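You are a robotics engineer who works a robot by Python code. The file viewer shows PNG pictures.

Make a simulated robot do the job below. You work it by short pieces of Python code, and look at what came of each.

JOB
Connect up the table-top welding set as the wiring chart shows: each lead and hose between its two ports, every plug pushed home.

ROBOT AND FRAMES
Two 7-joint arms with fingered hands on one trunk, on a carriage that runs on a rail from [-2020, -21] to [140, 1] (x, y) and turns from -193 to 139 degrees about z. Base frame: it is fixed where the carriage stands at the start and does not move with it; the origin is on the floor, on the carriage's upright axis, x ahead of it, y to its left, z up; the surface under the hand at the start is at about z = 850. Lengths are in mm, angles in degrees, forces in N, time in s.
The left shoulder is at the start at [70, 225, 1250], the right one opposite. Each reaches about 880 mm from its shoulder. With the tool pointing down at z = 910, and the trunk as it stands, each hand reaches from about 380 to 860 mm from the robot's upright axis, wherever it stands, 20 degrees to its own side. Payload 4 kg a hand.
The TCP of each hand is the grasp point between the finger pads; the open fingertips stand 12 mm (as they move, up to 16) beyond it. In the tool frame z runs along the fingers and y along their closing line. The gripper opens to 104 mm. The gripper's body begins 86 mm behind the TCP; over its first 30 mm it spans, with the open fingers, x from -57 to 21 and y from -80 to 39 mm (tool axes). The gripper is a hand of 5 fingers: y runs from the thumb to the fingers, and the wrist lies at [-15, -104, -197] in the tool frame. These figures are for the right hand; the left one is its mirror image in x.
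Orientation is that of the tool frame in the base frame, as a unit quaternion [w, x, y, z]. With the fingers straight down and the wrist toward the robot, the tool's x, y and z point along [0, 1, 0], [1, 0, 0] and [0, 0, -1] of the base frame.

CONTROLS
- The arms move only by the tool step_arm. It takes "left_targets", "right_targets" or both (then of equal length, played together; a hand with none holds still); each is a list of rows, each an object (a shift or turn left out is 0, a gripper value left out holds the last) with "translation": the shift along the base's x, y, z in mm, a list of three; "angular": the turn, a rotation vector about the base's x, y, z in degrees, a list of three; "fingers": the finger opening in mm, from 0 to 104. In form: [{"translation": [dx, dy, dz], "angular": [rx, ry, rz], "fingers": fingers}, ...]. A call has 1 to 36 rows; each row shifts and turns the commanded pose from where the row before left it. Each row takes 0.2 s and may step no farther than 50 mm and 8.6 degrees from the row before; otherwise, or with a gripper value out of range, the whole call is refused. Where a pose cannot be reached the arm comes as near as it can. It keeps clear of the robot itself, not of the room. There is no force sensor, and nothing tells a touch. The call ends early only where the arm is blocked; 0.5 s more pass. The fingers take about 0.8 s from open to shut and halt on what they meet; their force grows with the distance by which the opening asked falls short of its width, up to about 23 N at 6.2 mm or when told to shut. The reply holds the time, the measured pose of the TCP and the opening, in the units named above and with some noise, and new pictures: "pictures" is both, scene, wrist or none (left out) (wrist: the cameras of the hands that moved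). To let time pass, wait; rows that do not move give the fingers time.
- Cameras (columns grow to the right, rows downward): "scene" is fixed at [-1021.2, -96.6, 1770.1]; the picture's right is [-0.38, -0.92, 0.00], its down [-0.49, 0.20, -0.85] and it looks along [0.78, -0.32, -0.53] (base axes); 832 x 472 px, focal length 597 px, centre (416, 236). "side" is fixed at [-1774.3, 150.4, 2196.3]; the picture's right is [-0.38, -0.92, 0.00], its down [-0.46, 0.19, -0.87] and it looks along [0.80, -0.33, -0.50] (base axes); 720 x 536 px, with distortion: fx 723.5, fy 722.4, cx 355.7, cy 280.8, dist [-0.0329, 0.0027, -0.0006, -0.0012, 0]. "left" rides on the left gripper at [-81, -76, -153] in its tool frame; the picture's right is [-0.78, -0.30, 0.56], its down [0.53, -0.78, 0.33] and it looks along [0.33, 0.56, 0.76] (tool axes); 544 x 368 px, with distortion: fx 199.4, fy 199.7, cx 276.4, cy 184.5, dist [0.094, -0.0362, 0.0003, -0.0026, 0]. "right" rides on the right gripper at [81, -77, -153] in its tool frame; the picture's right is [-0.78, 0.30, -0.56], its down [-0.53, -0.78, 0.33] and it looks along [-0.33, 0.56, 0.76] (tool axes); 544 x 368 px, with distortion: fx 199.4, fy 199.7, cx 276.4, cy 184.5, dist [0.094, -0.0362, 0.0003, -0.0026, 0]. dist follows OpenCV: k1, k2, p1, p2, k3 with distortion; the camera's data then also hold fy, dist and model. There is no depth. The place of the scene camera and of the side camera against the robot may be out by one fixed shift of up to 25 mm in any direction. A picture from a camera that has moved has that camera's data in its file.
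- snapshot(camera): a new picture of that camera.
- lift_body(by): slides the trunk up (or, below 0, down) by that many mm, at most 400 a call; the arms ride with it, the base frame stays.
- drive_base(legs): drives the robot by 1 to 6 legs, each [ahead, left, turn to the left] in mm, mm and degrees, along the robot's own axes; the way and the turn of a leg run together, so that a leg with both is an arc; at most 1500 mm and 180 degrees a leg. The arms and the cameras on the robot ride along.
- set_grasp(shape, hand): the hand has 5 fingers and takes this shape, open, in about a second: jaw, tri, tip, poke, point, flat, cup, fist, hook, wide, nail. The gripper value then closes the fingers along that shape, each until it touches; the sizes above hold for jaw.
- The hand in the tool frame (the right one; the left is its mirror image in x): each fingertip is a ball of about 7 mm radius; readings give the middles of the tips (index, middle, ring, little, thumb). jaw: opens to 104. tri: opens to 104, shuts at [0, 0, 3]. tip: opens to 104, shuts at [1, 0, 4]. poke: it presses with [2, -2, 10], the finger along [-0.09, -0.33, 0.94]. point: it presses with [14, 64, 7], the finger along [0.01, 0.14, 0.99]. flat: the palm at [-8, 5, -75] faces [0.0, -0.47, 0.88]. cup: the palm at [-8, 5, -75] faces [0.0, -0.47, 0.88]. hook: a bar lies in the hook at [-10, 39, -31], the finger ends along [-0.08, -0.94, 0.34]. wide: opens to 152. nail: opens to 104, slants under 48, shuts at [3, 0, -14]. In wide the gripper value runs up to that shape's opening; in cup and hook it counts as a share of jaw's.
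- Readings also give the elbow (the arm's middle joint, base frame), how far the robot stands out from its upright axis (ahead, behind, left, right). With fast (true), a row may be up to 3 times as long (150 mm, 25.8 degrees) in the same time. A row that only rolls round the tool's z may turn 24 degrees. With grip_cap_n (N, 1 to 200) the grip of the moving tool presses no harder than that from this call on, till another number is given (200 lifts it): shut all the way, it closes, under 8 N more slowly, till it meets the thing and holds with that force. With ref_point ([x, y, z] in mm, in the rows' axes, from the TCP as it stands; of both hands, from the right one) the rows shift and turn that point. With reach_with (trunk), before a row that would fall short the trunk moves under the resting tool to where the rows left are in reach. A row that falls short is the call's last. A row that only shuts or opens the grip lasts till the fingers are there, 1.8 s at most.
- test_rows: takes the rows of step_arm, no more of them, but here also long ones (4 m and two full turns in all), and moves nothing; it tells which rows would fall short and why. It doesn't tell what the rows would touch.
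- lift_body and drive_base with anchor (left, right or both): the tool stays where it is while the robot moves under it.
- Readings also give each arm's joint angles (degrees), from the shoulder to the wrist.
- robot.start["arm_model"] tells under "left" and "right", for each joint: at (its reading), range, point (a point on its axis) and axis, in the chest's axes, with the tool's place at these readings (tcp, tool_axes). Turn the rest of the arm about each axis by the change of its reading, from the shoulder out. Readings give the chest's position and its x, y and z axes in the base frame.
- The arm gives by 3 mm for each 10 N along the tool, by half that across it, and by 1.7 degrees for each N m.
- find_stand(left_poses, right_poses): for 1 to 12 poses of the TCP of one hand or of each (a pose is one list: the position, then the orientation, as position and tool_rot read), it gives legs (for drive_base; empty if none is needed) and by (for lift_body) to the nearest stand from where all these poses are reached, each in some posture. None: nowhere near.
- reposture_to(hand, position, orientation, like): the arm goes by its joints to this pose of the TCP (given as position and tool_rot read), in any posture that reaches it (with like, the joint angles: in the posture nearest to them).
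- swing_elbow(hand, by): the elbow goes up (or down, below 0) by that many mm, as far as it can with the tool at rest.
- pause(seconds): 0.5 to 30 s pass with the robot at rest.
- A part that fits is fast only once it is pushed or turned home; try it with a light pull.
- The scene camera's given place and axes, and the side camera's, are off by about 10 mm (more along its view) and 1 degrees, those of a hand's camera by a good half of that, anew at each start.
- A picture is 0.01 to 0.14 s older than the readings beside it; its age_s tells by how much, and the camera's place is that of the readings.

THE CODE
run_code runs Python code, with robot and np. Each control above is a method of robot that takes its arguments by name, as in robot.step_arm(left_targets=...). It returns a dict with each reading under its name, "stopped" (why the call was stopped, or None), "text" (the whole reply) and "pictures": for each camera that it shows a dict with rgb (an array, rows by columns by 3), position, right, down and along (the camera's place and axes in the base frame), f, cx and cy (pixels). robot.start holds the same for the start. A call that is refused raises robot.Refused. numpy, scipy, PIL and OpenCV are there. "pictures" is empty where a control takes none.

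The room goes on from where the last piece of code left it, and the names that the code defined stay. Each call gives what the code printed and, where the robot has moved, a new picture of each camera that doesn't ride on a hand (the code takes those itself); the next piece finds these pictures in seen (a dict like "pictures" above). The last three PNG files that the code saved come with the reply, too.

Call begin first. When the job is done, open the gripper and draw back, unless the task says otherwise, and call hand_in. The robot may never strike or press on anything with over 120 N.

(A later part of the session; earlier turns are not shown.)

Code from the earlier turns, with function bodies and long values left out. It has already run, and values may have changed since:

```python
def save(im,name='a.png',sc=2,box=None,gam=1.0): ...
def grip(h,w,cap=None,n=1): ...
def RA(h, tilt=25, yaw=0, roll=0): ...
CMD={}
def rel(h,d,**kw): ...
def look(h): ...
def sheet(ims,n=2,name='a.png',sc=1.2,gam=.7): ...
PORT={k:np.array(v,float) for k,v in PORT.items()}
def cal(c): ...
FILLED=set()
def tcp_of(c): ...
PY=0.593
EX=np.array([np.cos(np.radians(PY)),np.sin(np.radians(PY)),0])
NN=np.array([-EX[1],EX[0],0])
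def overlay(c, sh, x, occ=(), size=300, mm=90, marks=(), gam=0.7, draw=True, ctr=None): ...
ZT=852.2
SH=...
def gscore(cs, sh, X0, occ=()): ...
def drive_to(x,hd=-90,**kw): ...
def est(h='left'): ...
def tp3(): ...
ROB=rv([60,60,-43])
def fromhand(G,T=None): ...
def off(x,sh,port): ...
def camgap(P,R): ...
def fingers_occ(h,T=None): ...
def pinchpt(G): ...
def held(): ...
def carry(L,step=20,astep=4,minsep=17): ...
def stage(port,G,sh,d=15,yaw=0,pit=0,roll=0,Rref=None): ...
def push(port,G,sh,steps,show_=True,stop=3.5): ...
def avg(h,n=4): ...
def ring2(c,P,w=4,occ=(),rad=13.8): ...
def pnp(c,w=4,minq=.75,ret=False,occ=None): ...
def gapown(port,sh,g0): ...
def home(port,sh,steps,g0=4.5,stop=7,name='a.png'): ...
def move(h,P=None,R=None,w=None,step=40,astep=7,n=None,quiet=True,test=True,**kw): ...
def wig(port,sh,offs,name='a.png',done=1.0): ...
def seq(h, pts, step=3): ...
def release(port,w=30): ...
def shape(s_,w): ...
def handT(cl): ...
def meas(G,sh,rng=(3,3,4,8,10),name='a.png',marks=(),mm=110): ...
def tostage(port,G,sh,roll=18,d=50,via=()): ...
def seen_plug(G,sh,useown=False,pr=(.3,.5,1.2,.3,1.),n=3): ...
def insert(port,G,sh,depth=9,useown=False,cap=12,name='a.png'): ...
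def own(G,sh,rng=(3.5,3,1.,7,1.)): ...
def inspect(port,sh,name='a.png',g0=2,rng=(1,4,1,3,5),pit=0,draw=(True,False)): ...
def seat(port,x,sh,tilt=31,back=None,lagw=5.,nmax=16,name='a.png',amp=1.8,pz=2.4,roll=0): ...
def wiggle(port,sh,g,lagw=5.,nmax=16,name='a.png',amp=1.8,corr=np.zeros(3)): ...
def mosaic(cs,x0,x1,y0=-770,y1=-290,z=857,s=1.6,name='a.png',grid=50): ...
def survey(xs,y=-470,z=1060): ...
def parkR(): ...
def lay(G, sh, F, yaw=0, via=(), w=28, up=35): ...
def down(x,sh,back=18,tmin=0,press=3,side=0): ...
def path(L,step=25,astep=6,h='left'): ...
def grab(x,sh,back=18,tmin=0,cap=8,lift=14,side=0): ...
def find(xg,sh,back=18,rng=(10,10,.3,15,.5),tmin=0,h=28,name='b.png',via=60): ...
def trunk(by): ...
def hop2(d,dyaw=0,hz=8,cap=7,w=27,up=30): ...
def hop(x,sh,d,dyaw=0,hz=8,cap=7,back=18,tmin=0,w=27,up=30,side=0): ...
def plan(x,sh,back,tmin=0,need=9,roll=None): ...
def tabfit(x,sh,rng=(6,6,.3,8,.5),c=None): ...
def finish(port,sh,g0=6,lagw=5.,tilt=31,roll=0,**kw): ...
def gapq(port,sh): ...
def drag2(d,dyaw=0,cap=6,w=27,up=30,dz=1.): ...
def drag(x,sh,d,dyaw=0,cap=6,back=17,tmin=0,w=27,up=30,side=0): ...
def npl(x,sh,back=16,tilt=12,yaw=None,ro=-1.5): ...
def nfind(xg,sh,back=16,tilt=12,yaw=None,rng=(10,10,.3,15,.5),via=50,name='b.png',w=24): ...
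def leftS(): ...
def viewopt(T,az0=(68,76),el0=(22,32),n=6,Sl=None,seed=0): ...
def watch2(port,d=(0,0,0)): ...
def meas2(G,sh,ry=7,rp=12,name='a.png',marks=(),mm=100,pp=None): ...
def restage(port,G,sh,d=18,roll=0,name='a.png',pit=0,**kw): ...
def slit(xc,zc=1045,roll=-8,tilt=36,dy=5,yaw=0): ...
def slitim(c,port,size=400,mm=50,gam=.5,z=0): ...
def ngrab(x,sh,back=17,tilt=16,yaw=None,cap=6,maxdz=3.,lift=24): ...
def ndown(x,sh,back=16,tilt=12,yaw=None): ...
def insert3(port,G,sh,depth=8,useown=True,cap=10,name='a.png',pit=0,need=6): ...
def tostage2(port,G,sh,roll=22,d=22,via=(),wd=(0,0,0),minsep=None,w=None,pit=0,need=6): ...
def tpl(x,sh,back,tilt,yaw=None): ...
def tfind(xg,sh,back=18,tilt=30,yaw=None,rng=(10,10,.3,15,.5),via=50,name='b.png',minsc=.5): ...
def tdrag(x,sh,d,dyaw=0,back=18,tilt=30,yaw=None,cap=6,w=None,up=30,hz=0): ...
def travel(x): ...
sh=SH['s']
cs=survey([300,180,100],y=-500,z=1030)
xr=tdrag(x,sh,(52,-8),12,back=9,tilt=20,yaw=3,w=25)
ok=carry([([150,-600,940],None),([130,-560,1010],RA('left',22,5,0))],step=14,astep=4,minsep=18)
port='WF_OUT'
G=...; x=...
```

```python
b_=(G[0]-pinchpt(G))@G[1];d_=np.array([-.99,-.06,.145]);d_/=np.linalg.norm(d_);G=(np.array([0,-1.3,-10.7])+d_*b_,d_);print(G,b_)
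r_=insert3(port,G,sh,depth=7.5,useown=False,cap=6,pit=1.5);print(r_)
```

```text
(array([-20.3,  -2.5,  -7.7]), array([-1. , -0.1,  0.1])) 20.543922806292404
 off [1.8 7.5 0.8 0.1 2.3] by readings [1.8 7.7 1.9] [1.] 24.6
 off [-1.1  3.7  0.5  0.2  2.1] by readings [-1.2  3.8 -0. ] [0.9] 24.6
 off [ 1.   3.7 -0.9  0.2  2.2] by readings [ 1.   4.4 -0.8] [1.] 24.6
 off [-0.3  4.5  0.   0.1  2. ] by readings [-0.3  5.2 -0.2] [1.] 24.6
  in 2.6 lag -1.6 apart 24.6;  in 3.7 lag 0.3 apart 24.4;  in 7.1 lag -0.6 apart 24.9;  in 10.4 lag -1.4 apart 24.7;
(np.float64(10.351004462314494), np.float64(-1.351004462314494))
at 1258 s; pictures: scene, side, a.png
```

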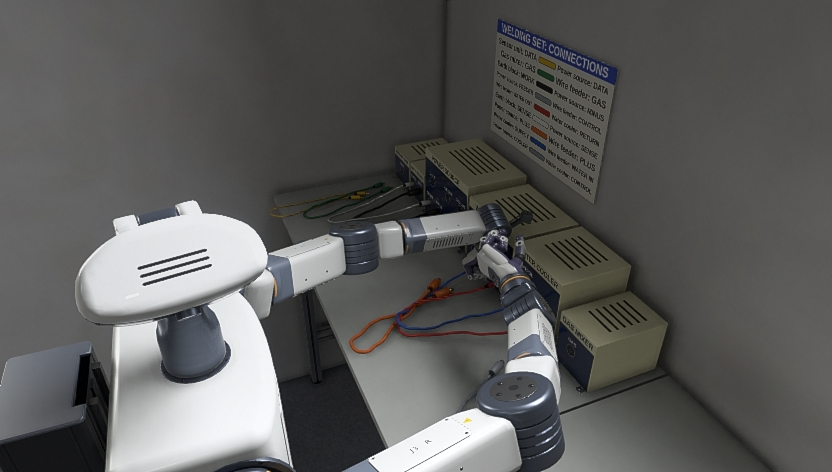

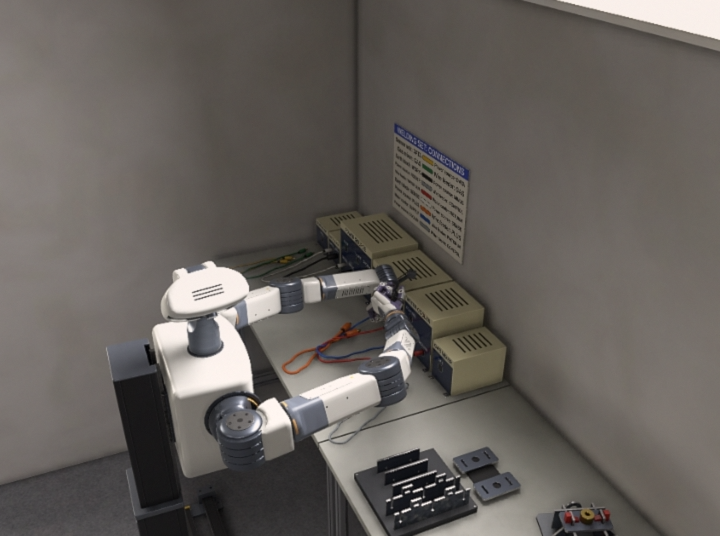

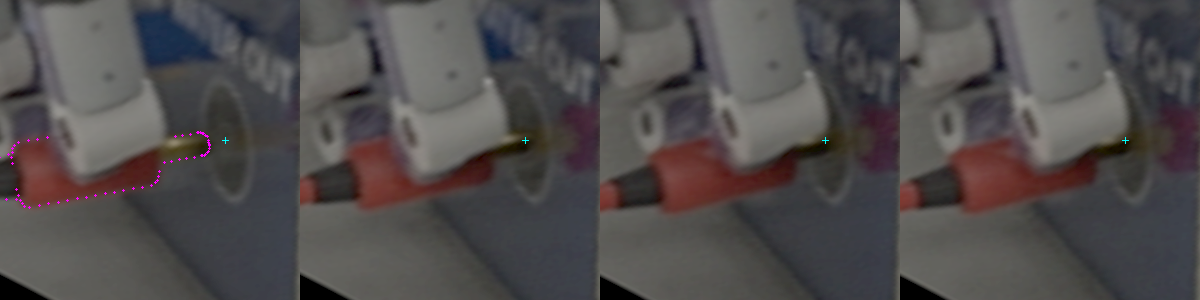

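```python
def sidegap(port,sh,g0,pit=2,c=None):
    c=c or pnp(avg('right',2));occ=fingers_occ('left');s2=sh.copy();s2[3]=1.
    X0=np.array([np.r_[PORT[port]+NN*g+[0,0,-(g+2)*np.sin(np.radians(p_))],PY,p_] for g in np.arange(max(-2.5,g0-7),g0+4,.3) for p_ in np.arange(pit-6,pit+7,1.5)])
    s_=gscore([c],s2,X0,occ);x=X0[s_.argmax()];return (x[:3]-PORT[port])@NN,x,c,s_.max()
P,R=CMD['left'];print(camgap(est(),R),camgap(est()-NN*4,R))
g,x,c,q=sidegap(port,sh,10,4);print(g,x[4],q);t=[overlay(c,sh,x,(),260,66,[PORT[port]],draw=False,ctr=PORT[port]+NN*18,gam=.55)]
grip('left',0,cap=10);c0=CMD['left'][0].copy()
for s_,wx,wz in[(.5,0,1.8),(1.5,1.3,2),(2.5,-1.3,1.5),(3.5,0,2.5)]:
    move('left',c0-NN*s_+EX*wx+[0,0,wz],test=False,step=3)
    g,x,c,q=sidegap(port,sh,g,3);print(round(g,1),x[4],round(q,2),round(held(),1));t.append(overlay(c,sh,x,(),260,66,[PORT[port]],draw=False,ctr=PORT[port]+NN*18,gam=.55))
    if g<6.8 or held()<19: break
sheet(t,5,'a.png',1,gam=1)
```

```text
13.28928310673382 9.289068867471201
9.599999999999989 7.0 0.8206555247306824
8.9 4.5 0.82 24.6
9.1 1.5 0.81 23.7
8.7 3.0 0.82 23.6
7.7 -1.5 0.81 24.1
at 1262 s; pictures: scene, side, a.png
```

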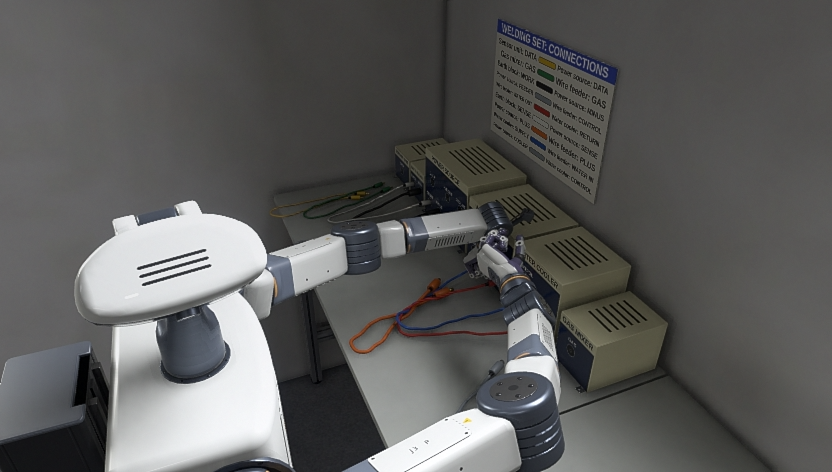

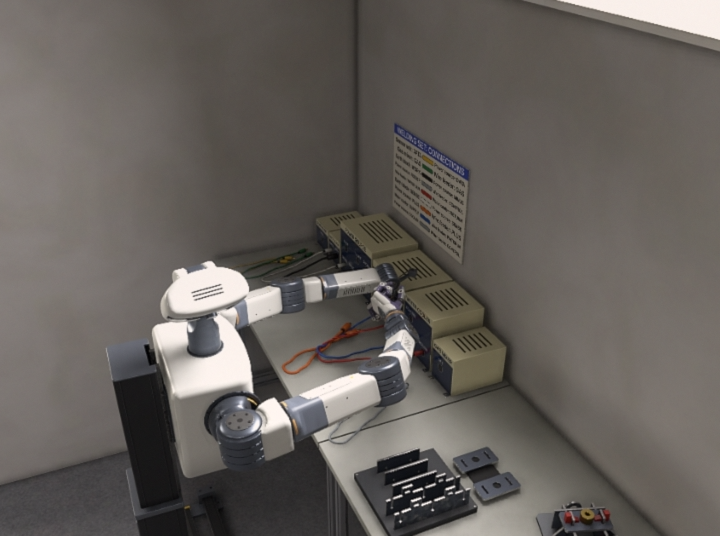

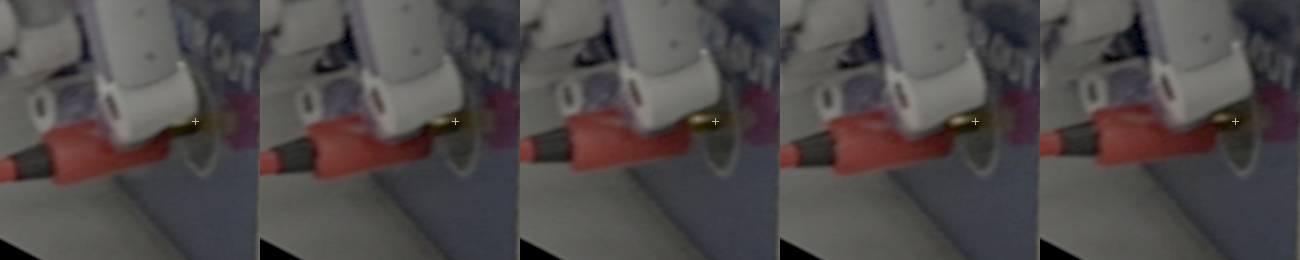

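```python
def finish(port,sh,g0=6,lagw=5.,tilt=31,roll=0,unload=.5,**kw):
    FILLED.add(port);w=2*sh[0]+16
    if unload: rel('left',NN*unload,test=False)
    release(port,w);shape('tip',w)
    x=inspect(port,sh,g0=g0,rng=(1.5,5,2,6,8),pit=3,name=None)
    if abs(x[3])>12 or abs(x[4])>14 or np.linalg.norm(np.cross(x[:3]-PORT[port],NN))>3.5:
        inspect(port,sh,g0=g0,rng=(1.5,5,2,6,8),pit=3);raise RuntimeError('plug not where expected')
    ok=seat(port,x,sh,name='b.png',lagw=lagw,tilt=tilt,roll=roll,**kw);print('seated',ok)
    if ok: release(port,w);return inspect(port,sh,g0=0)
x=finish(port,sh,g0=7,roll=4,nmax=20,amp=2.2,unload=0)
```

```text
WF_OUT gap 8.1 off [ 0.2  8.1 -0.5] [-0.9  3.6] [0.9 0.9]
gap,lag [(8.0, 1.7), (6.5, 2.4), (6.2, 4.3), (5.7, 4.4), (4.5, 4.1), (4.0, 3.6), (0.0, 2.4), (0.0, 3.7), (0.3, 4.7), (0.0, 4.8)] apart 21.6
seated True
WF_OUT gap -1.8 off [ 0.2 -1.7  0.3] [0.1 0.3] [0.8 0.8]
at 1287 s; pictures: scene, side, b.png, a.png
```

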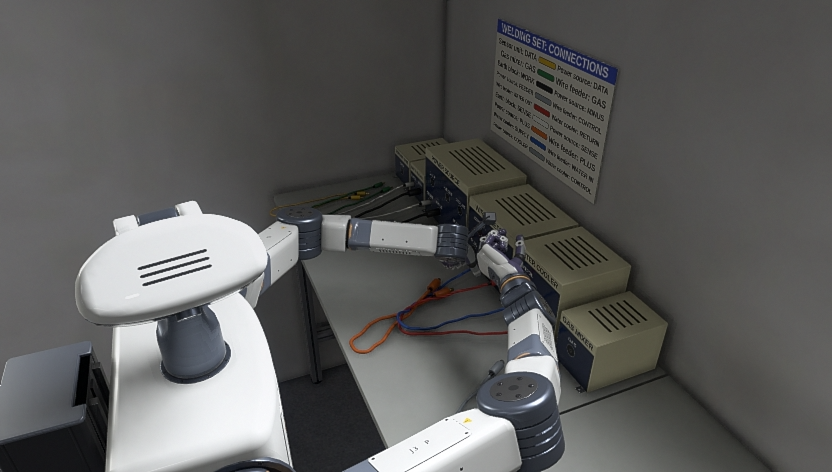

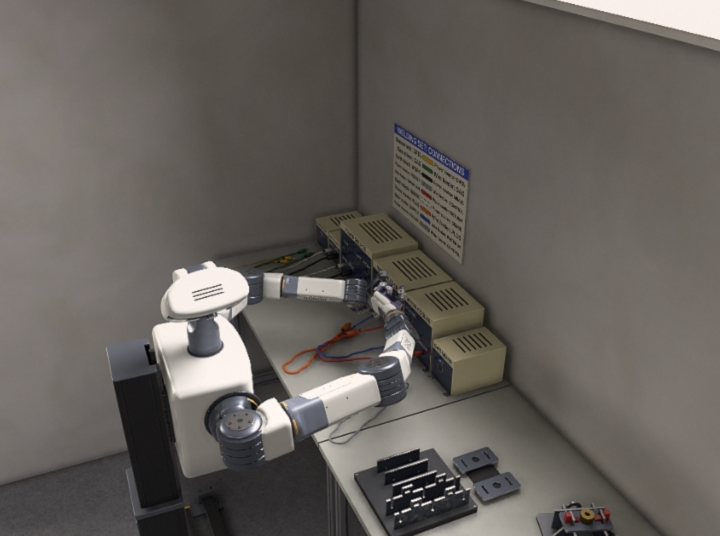

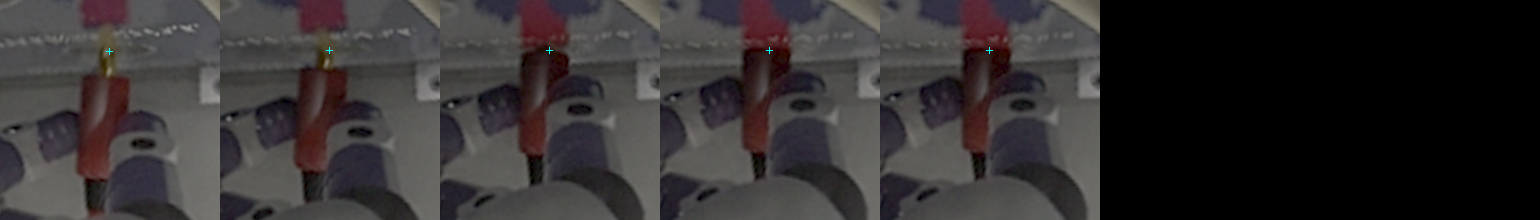

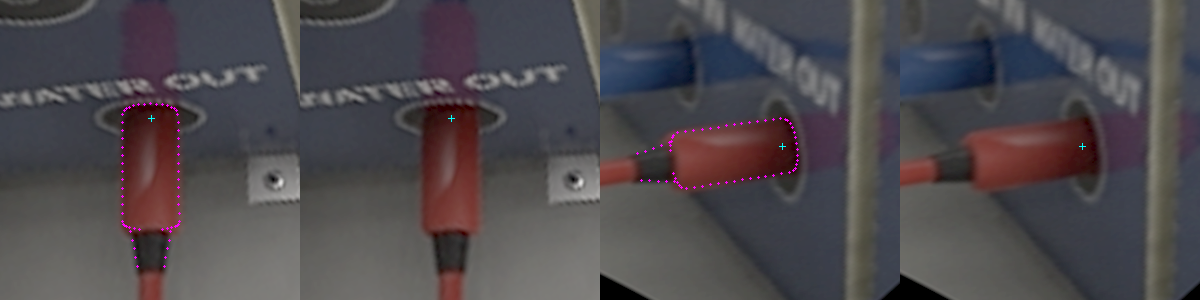

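```python
travel(-330);parkR()
sh=SH['p'];shape('tri',31)
cs=survey([190,70],y=-500,z=1030)
mosaic(cs,-200,300,s=1.9,y1=-290,name='b.png')
```

```text
drive None [-332.6, -1.7, -90.6] [  96.5 -566.8 1079.6] [-273.2 -559.  1199.9]
at 1300 s; pictures: scene, side, b.png
```

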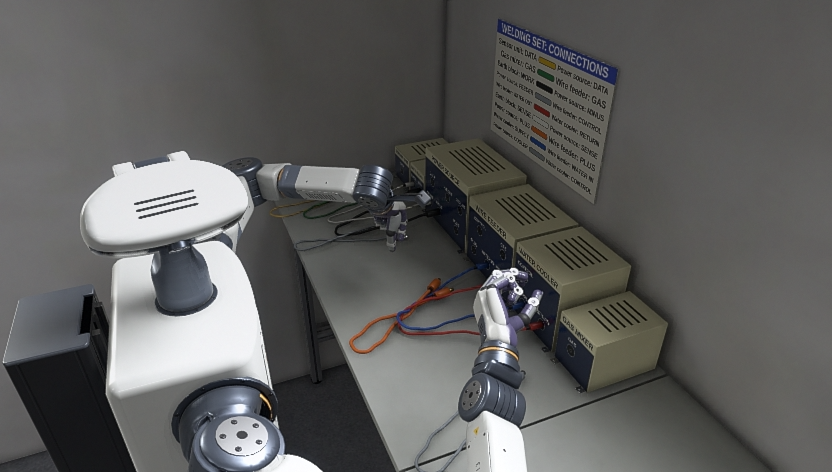

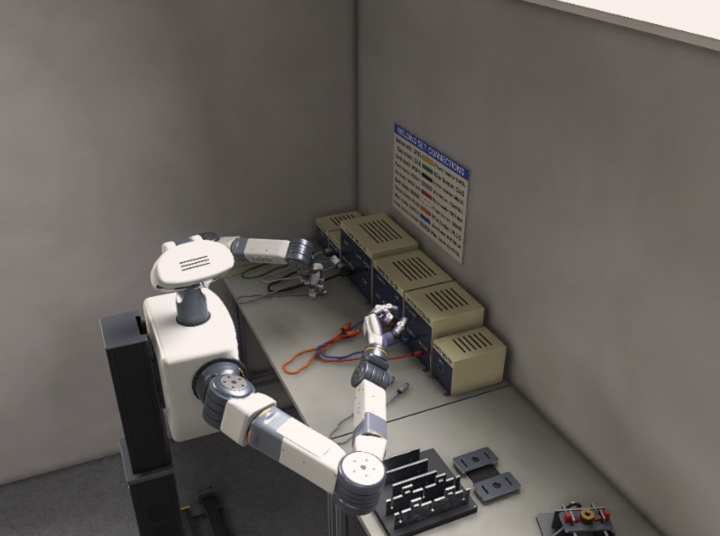

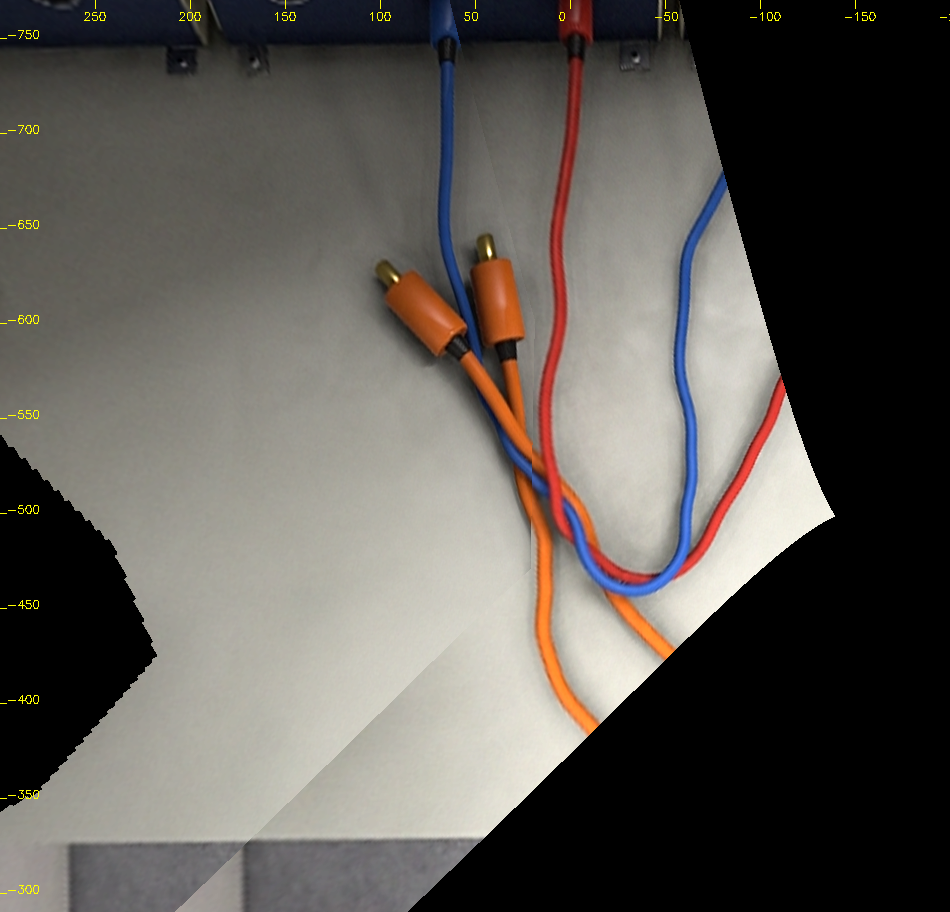

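```python
move('right',[-332+40,-560,1200],ROB)
grip('left',30,cap=200)
x=find([90,-619,38],sh,back=22,tmin=22)
G=grab(x,sh,22,22,cap=10,side=1.5,lift=20)
c=cal(look('left'));save(overlay(c,sh,fromhand(G,tcp_of(c)),(),400,130,draw=True),'a.png',1)
```

```text
plug [  89.2 -617.1  862.7   39.    -0. ] [0.7] tilt 22.0 yaw 39.0 rings 2
down: tilt 22.0 err [ 0.1 -0.5  1.5] pinch [ 0.  -3.1  5.3] back 19.2
lifted: tips [[-8.0, 13.0, 4.0], [9.2, 11.9, 3.7], [-0.4, -18.0, 3.0]]
at 1313 s; pictures: scene, side, b.png, a.png
```

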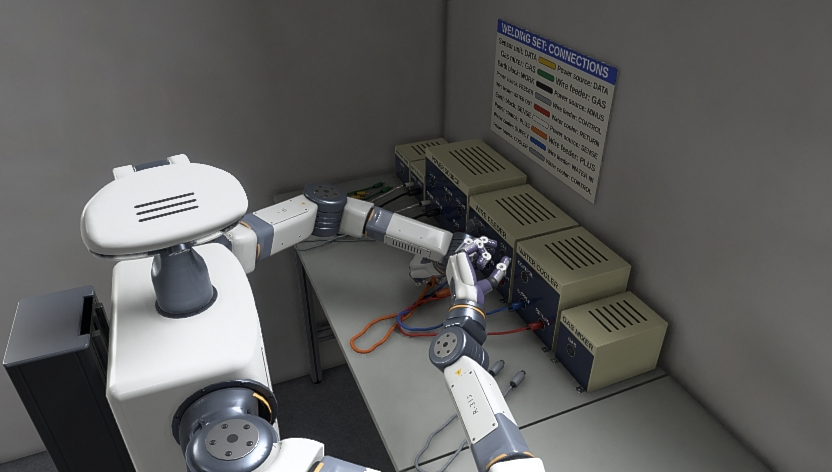

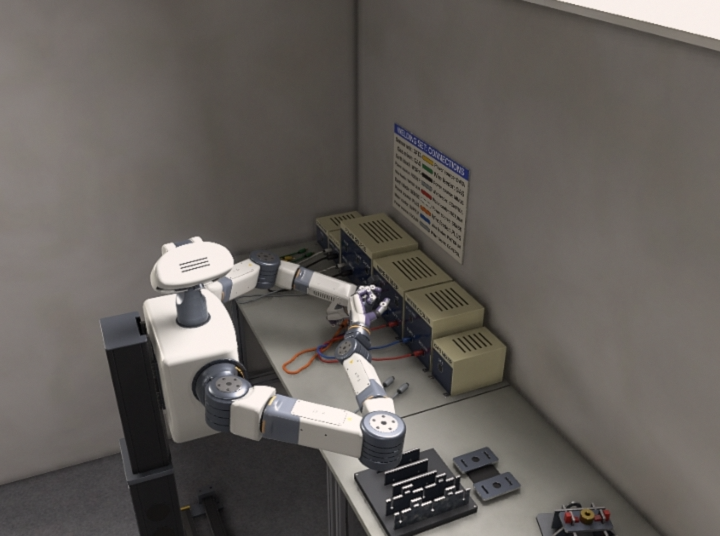

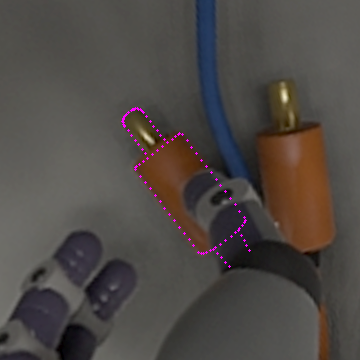

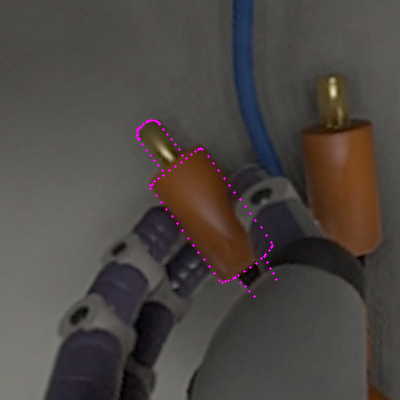

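```python
ok=carry([([125,-620,905],RA('left',22,22,-2))],step=12,astep=4,minsep=24);assert ok
drive_to(-200);print(held())
port='PS_PLUS'
G,x=tostage2(port,G,sh,roll=12,d=24)
if max(abs(x[3]-PY),abs(x[4]))>3: G,x=restage(port,G,sh,16,name='b.png')
```

```text
carried; tips apart 31.0 width 13.1
drive None [-196.0, 0.4, -90.3] [ 258.1 -618.4  904.5] [-156.9 -559.3 1197.7]
31.0
gaps [np.float64(47.7), np.float64(29.3), np.float64(24.8), np.float64(21.9)]
carried; tips apart 31.3 width 13.1
off [-0.8 24.1 -3.2  2.7 -7.8] [0.8 0.7] pinch [ 0.  -3.3  4.4] [-0.87, 0.08, 0.49] [4, 4] 31.3
gaps [np.float64(64.4), np.float64(50.1), np.float64(41.1)] tilt 29.4
off [ 0.3 15.1 -1.1  0.2 -0.2] [0.8 0.8] pinch [ 0.  -3.   4.8] [-0.87, 0.08, 0.49] [4, 4] 31.3
at 1323 s; pictures: scene, side, a.png, b.png
```

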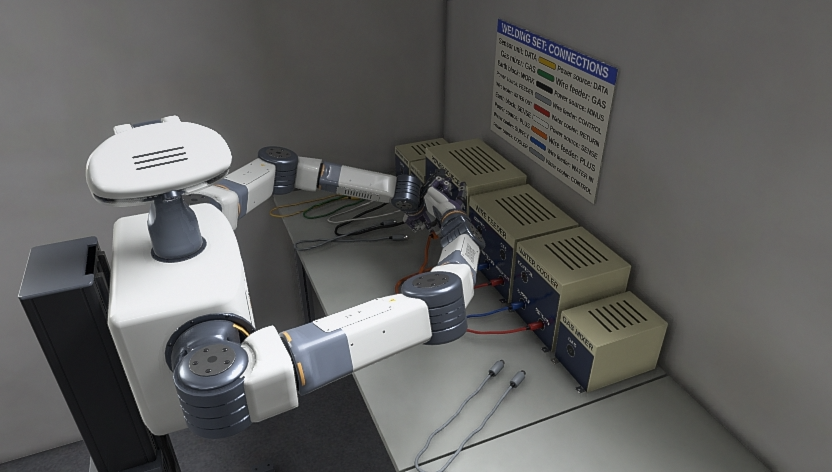

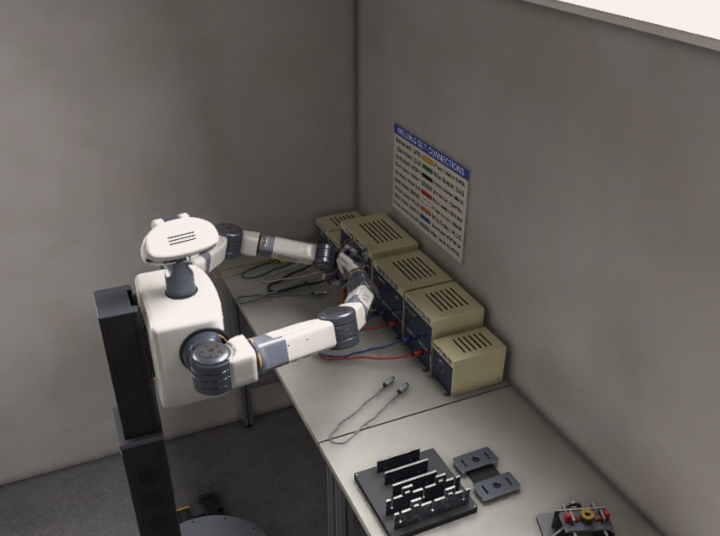

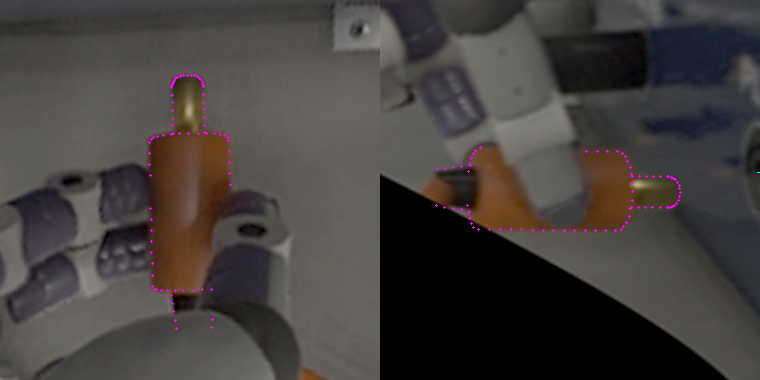

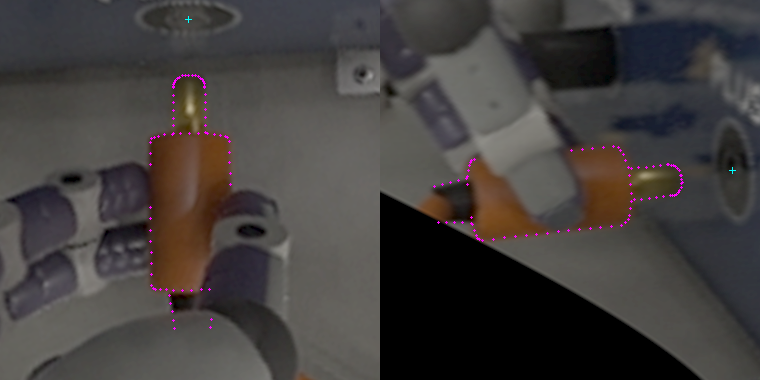

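```python
r_=insert3(port,G,sh,depth=9,useown=True,cap=12);print(r_)
g,x,c,q=sidegap(port,sh,9,1);print(g,x[4],q)
```

```text
off [-0.2  7.5 -0.5  0.3 -0. ] by readings [-0.5  7.5 -0.9] [0.8 0.9] 31.3
 off [ 1.   3.8 -0.1  0.4 -0.2] by readings [0.6 4.6 0.3] [0.8 0.9] 31.3
 off [ 1.   4.1  0.2  0.4 -0.1] by readings [0.6 4.9 0.5] [0.8 0.8] 31.3
 off [ 0.8  3.9  0.1  0.4 -0. ] by readings [0.4 4.8 0.4] [0.7 0.9] 31.3
 off [-0.7  3.4  0.   0.4 -0.1] by readings [-0.8  3.7  0. ] [0.7 0.8] 31.3
  in 0.5 lag 0.5 apart 31.3;  in 5.0 lag -1.0 apart 31.3;  in 5.1 lag 1.4 apart 31.3;  in 6.1 lag 2.9 apart 31.0;  in 8.5 lag 2.5 apart 31.0;  in 9.0 lag 2.0 apart 30.7;  in 9.1 lag 2.4 apart 30.7;
(np.float64(9.074555723186181), np.float64(2.4254442768138187))
7.399999999999949 1.0 0.786489725112915
at 1331 s; pictures: scene, side, a.png
```

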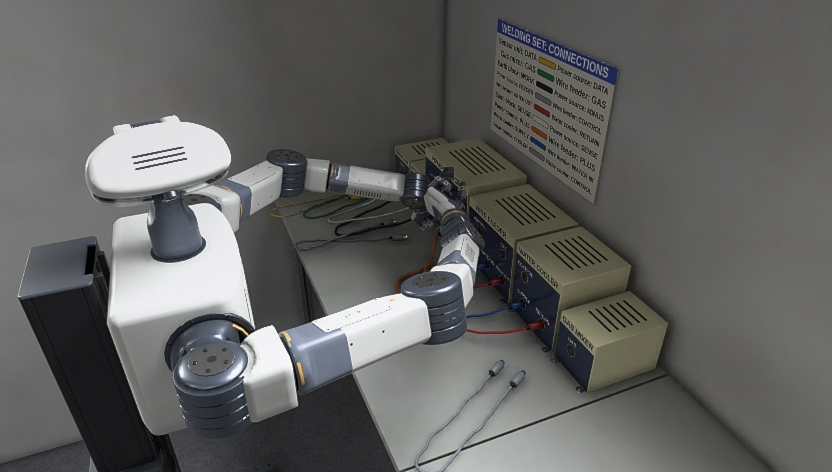

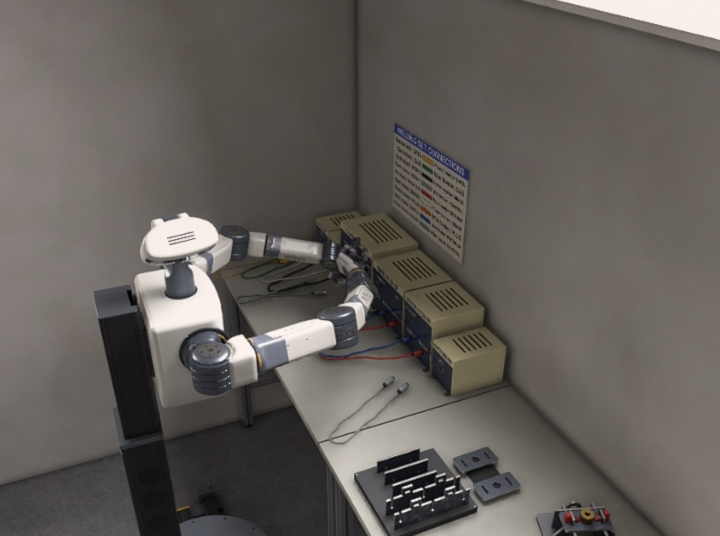

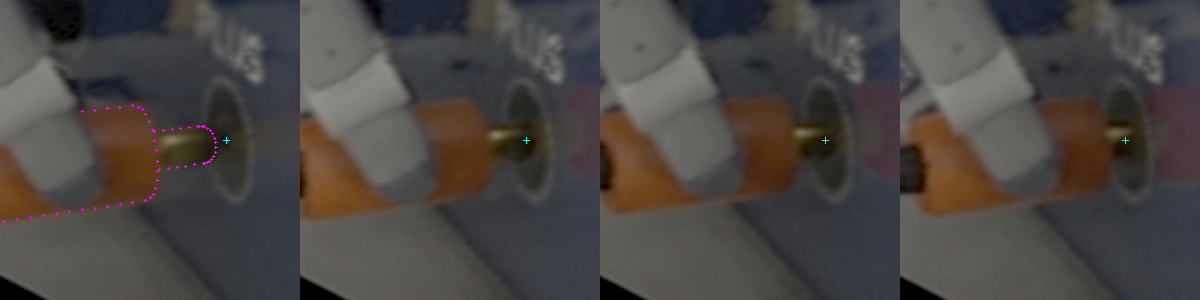

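```python
x=finish(port,sh,g0=7,back=25,amp=2.6,nmax=22,unload=1.)
```

```text
PS_PLUS gap 8.0 off [-1.2  8.  -0.1] [5.2 2. ] [0.8 0.9]
gap,lag [(8.0, 2.2), (6.8, 3.9), (5.7, 3.1), (5.7, 4.9), (5.3, 5.0), (4.5, 4.3), (4.2, 5.3), (4.5, 4.0), (4.0, 5.2), (3.8, 4.8), (4.0, 4.9), (3.8, 5.8), (3.5, 4.8), (3.0, 4.8), (2.7, 5.5), (2.7, 4.0), (2.0, 5.0), (2.3, 4.1), (1.7, 4.8), (1.5, 5.5), (1.0, 4.6), (0.8, 4.9)] apart 28.9
seated False
at 1367 s; pictures: scene, side, b.png
```

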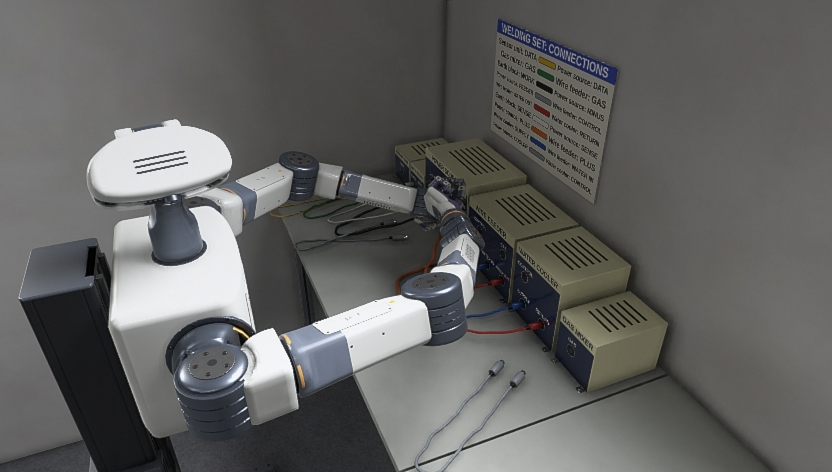

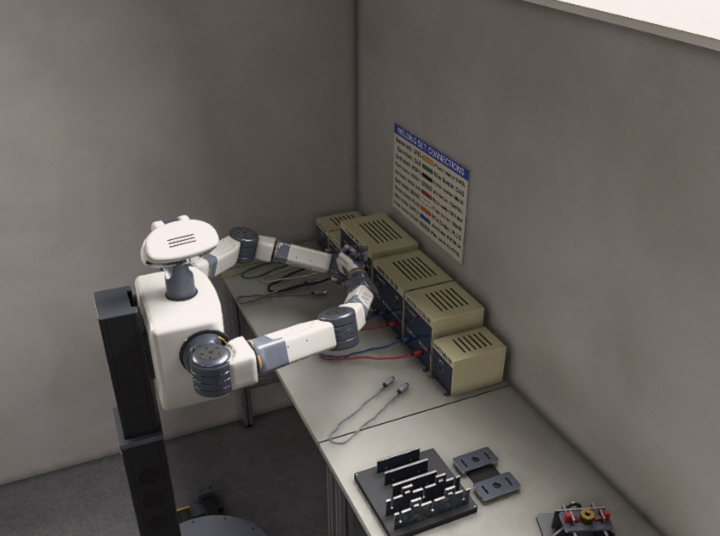

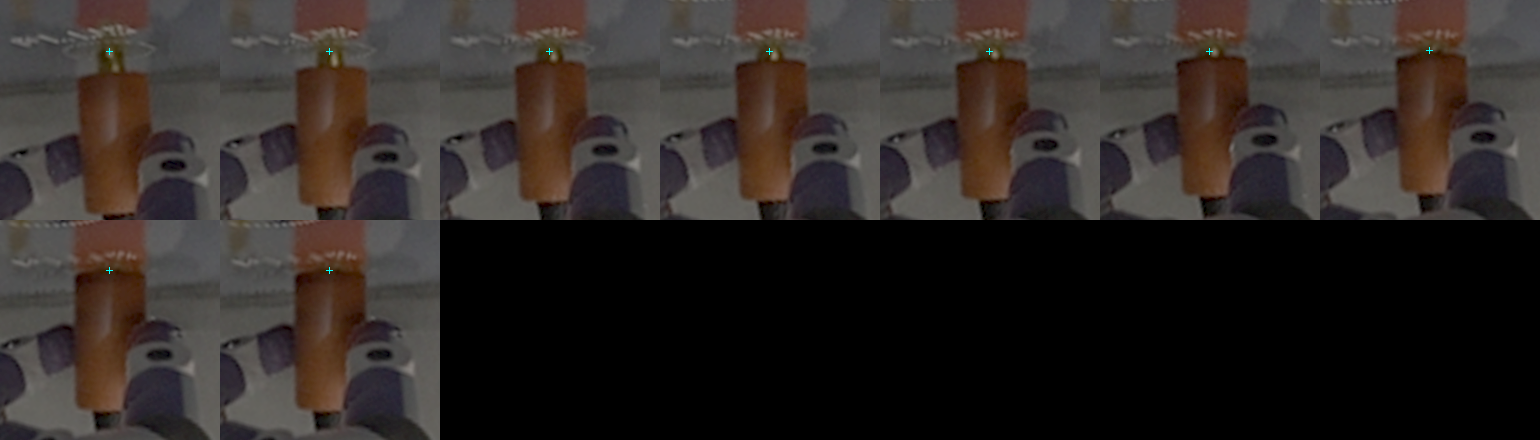

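```python
ok=wiggle(port,sh,1,lagw=5.,nmax=10,amp=2.6,name='b.png');print(ok)
release(port,37);x=inspect(port,sh,g0=0)
```

```text
gap,lag [(0.5, 2.2), (-0.5, 3.5), (-0.8, 4.3), (-1.2, 5.0)] apart 29.6
True
PS_PLUS gap -0.7 off [ 0.  -0.7  0.1] [ 1.  -0.1] [0.8 0.9]
at 1374 s; pictures: scene, side, b.png, a.png
```

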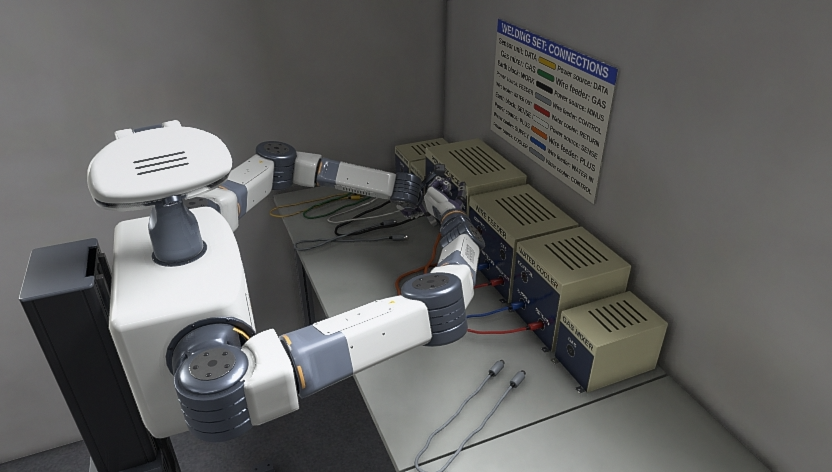

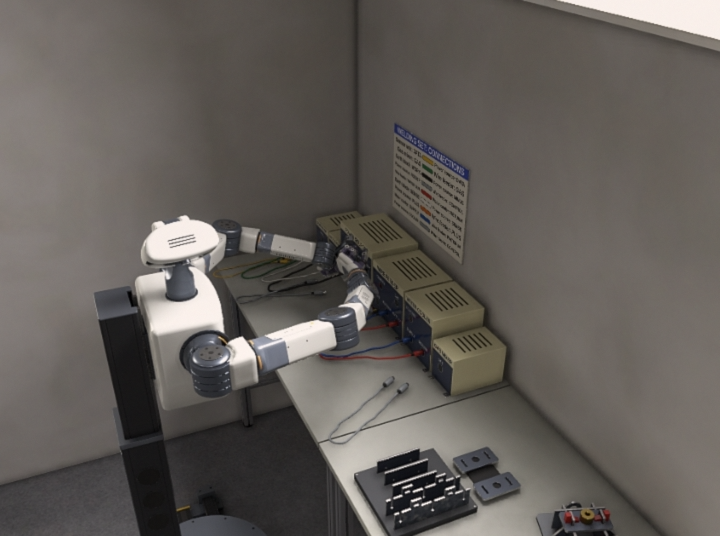

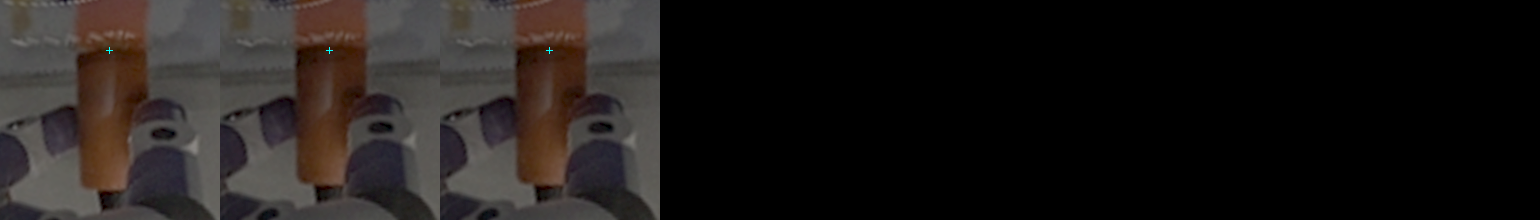

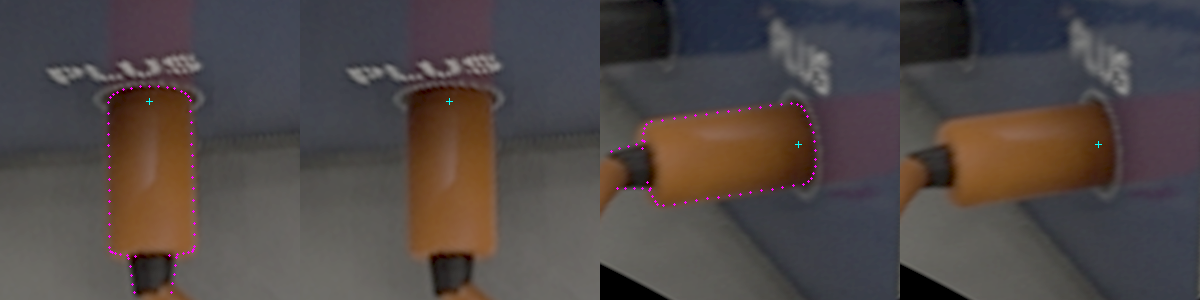

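```python
travel(-320);shape('tri',30)
cs=survey([190,90],y=-500,z=1030)
mosaic(cs,-160,320,s=1.9,y1=-290,name='b.png')
```

```text
None [-135.2 -560.9 1200.5] [94.2, 35.1, -102.6, 119.6, -46.9, -39.6, 53.7] [-607.9, -357.1, 1213.2]
drive None [-318.7, -2.3, -90.6] [ 106.4 -570.4 1080.3] [-261.2 -560.6 1199.8]
at 1390 s; pictures: scene, side, b.png
```

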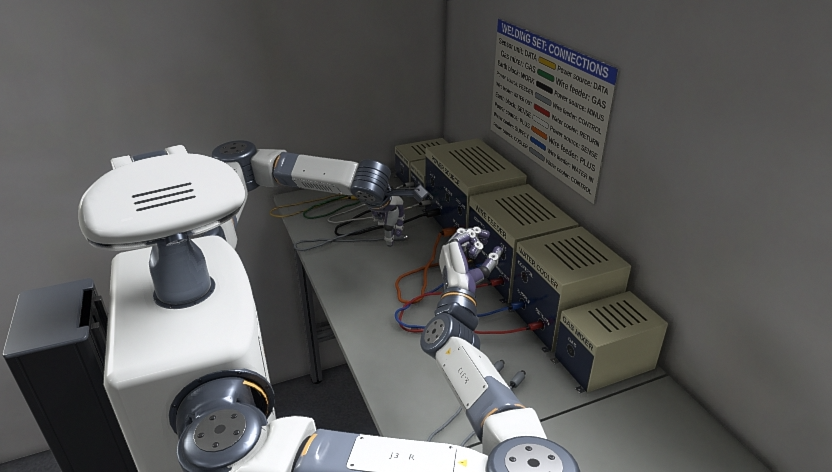

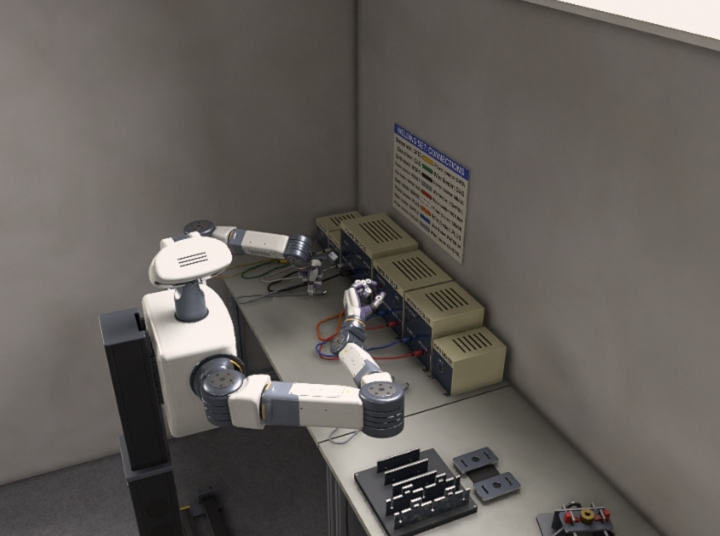

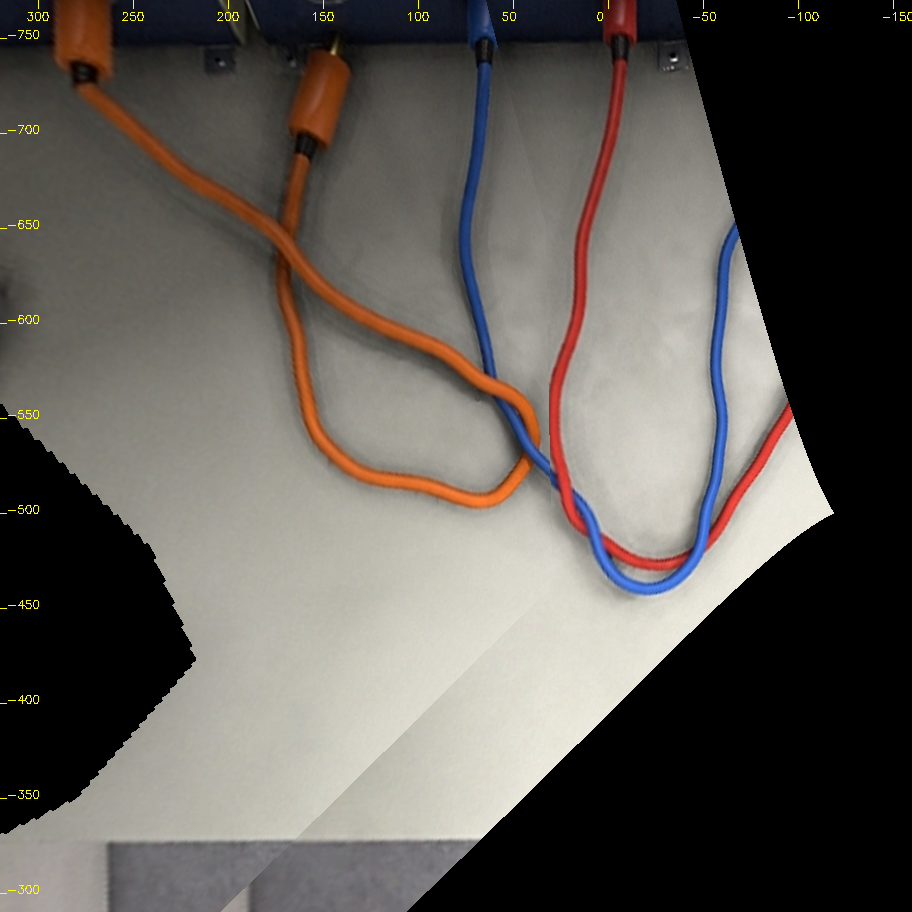

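```python
print(plan(np.array([146,-731,ZT+sh[0],-15,0.]),sh,26,26)[:3])
x=find([146,-731,-15],sh,back=26,tmin=26,via=70)
```

```text
(np.float64(26.0), np.float64(-15.0), array([ 153.9, -704.6,  866.2]))
plug [ 145.6 -732.1  862.7  -15.8   -0. ] [0.7] tilt 26.0 yaw -15.8 rings 6
at 1393 s; pictures: scene, side, b.png
```

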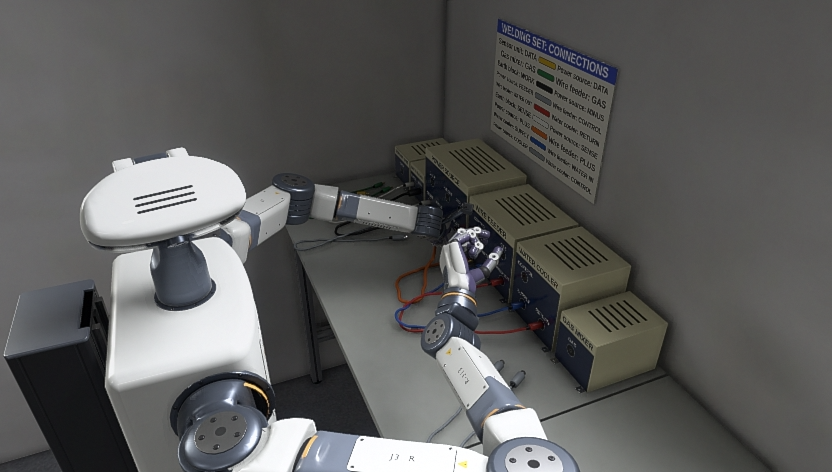

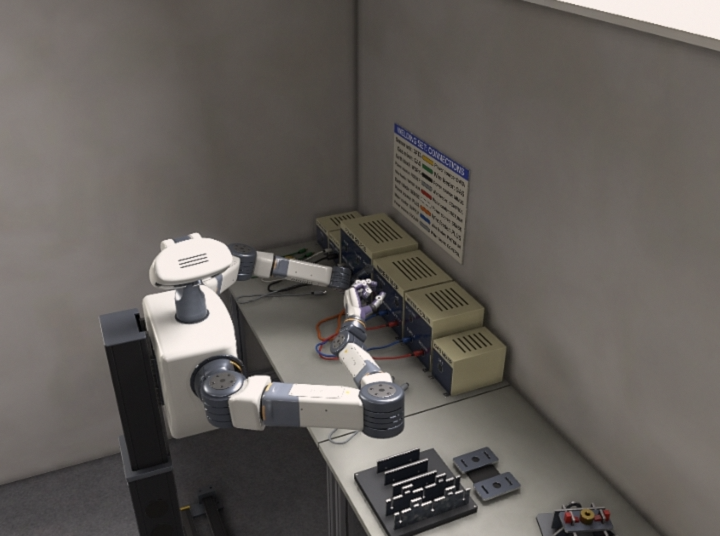

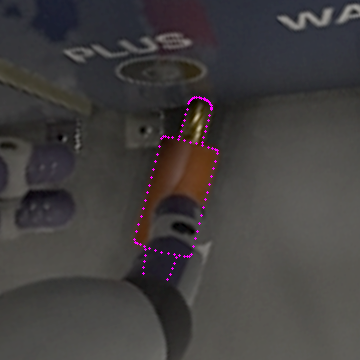

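```python
G=grab(x,sh,25,24,cap=10,lift=2)
assert held()>25
port='WF_PLUS';p_=CMD['left'][0]
tl=np.degrees(np.arcsin(G[1][2]));P,R=stage(port,G,sh,16,roll=10,Rref=RA('left',tl,0));print([round(camgap(P-NN*k,R),1) for k in(0,16,25)])
ok=carry([(p_+[0,14,6],None),(P+[0,4,0],R),(P,R)],step=10,astep=3.5,minsep=24);assert ok
watch2(port)
G,x,cs,scs=meas2(G,sh,marks=[PORT[port]]);print('off',off(x,sh,port),scs,'pinch',pinchpt(G),G[1].round(2).tolist())
if max(abs(x[3]-PY),abs(x[4]))>3: G,x=restage(port,G,sh,13,name='b.png')
```

```text
down: tilt 24.0 err [-1.8  0.6 -1.3] pinch [0.  0.5 2.3] back 22.6
lifted: tips [[-9.7, 14.0, 4.4], [8.9, 15.8, 5.4], [0.1, -15.9, 3.2]]
[np.float64(56.4), np.float64(46.1), np.float64(41.8)]
carried; tips apart 30.0 width 14.0
off [-0.  13.9 -1.7 -1.9  0.5] [0.8 0.7] pinch [ 0.  -0.4  3.6] [-0.92, -0.04, 0.4]
at 1403 s; pictures: scene, side, a.png
```

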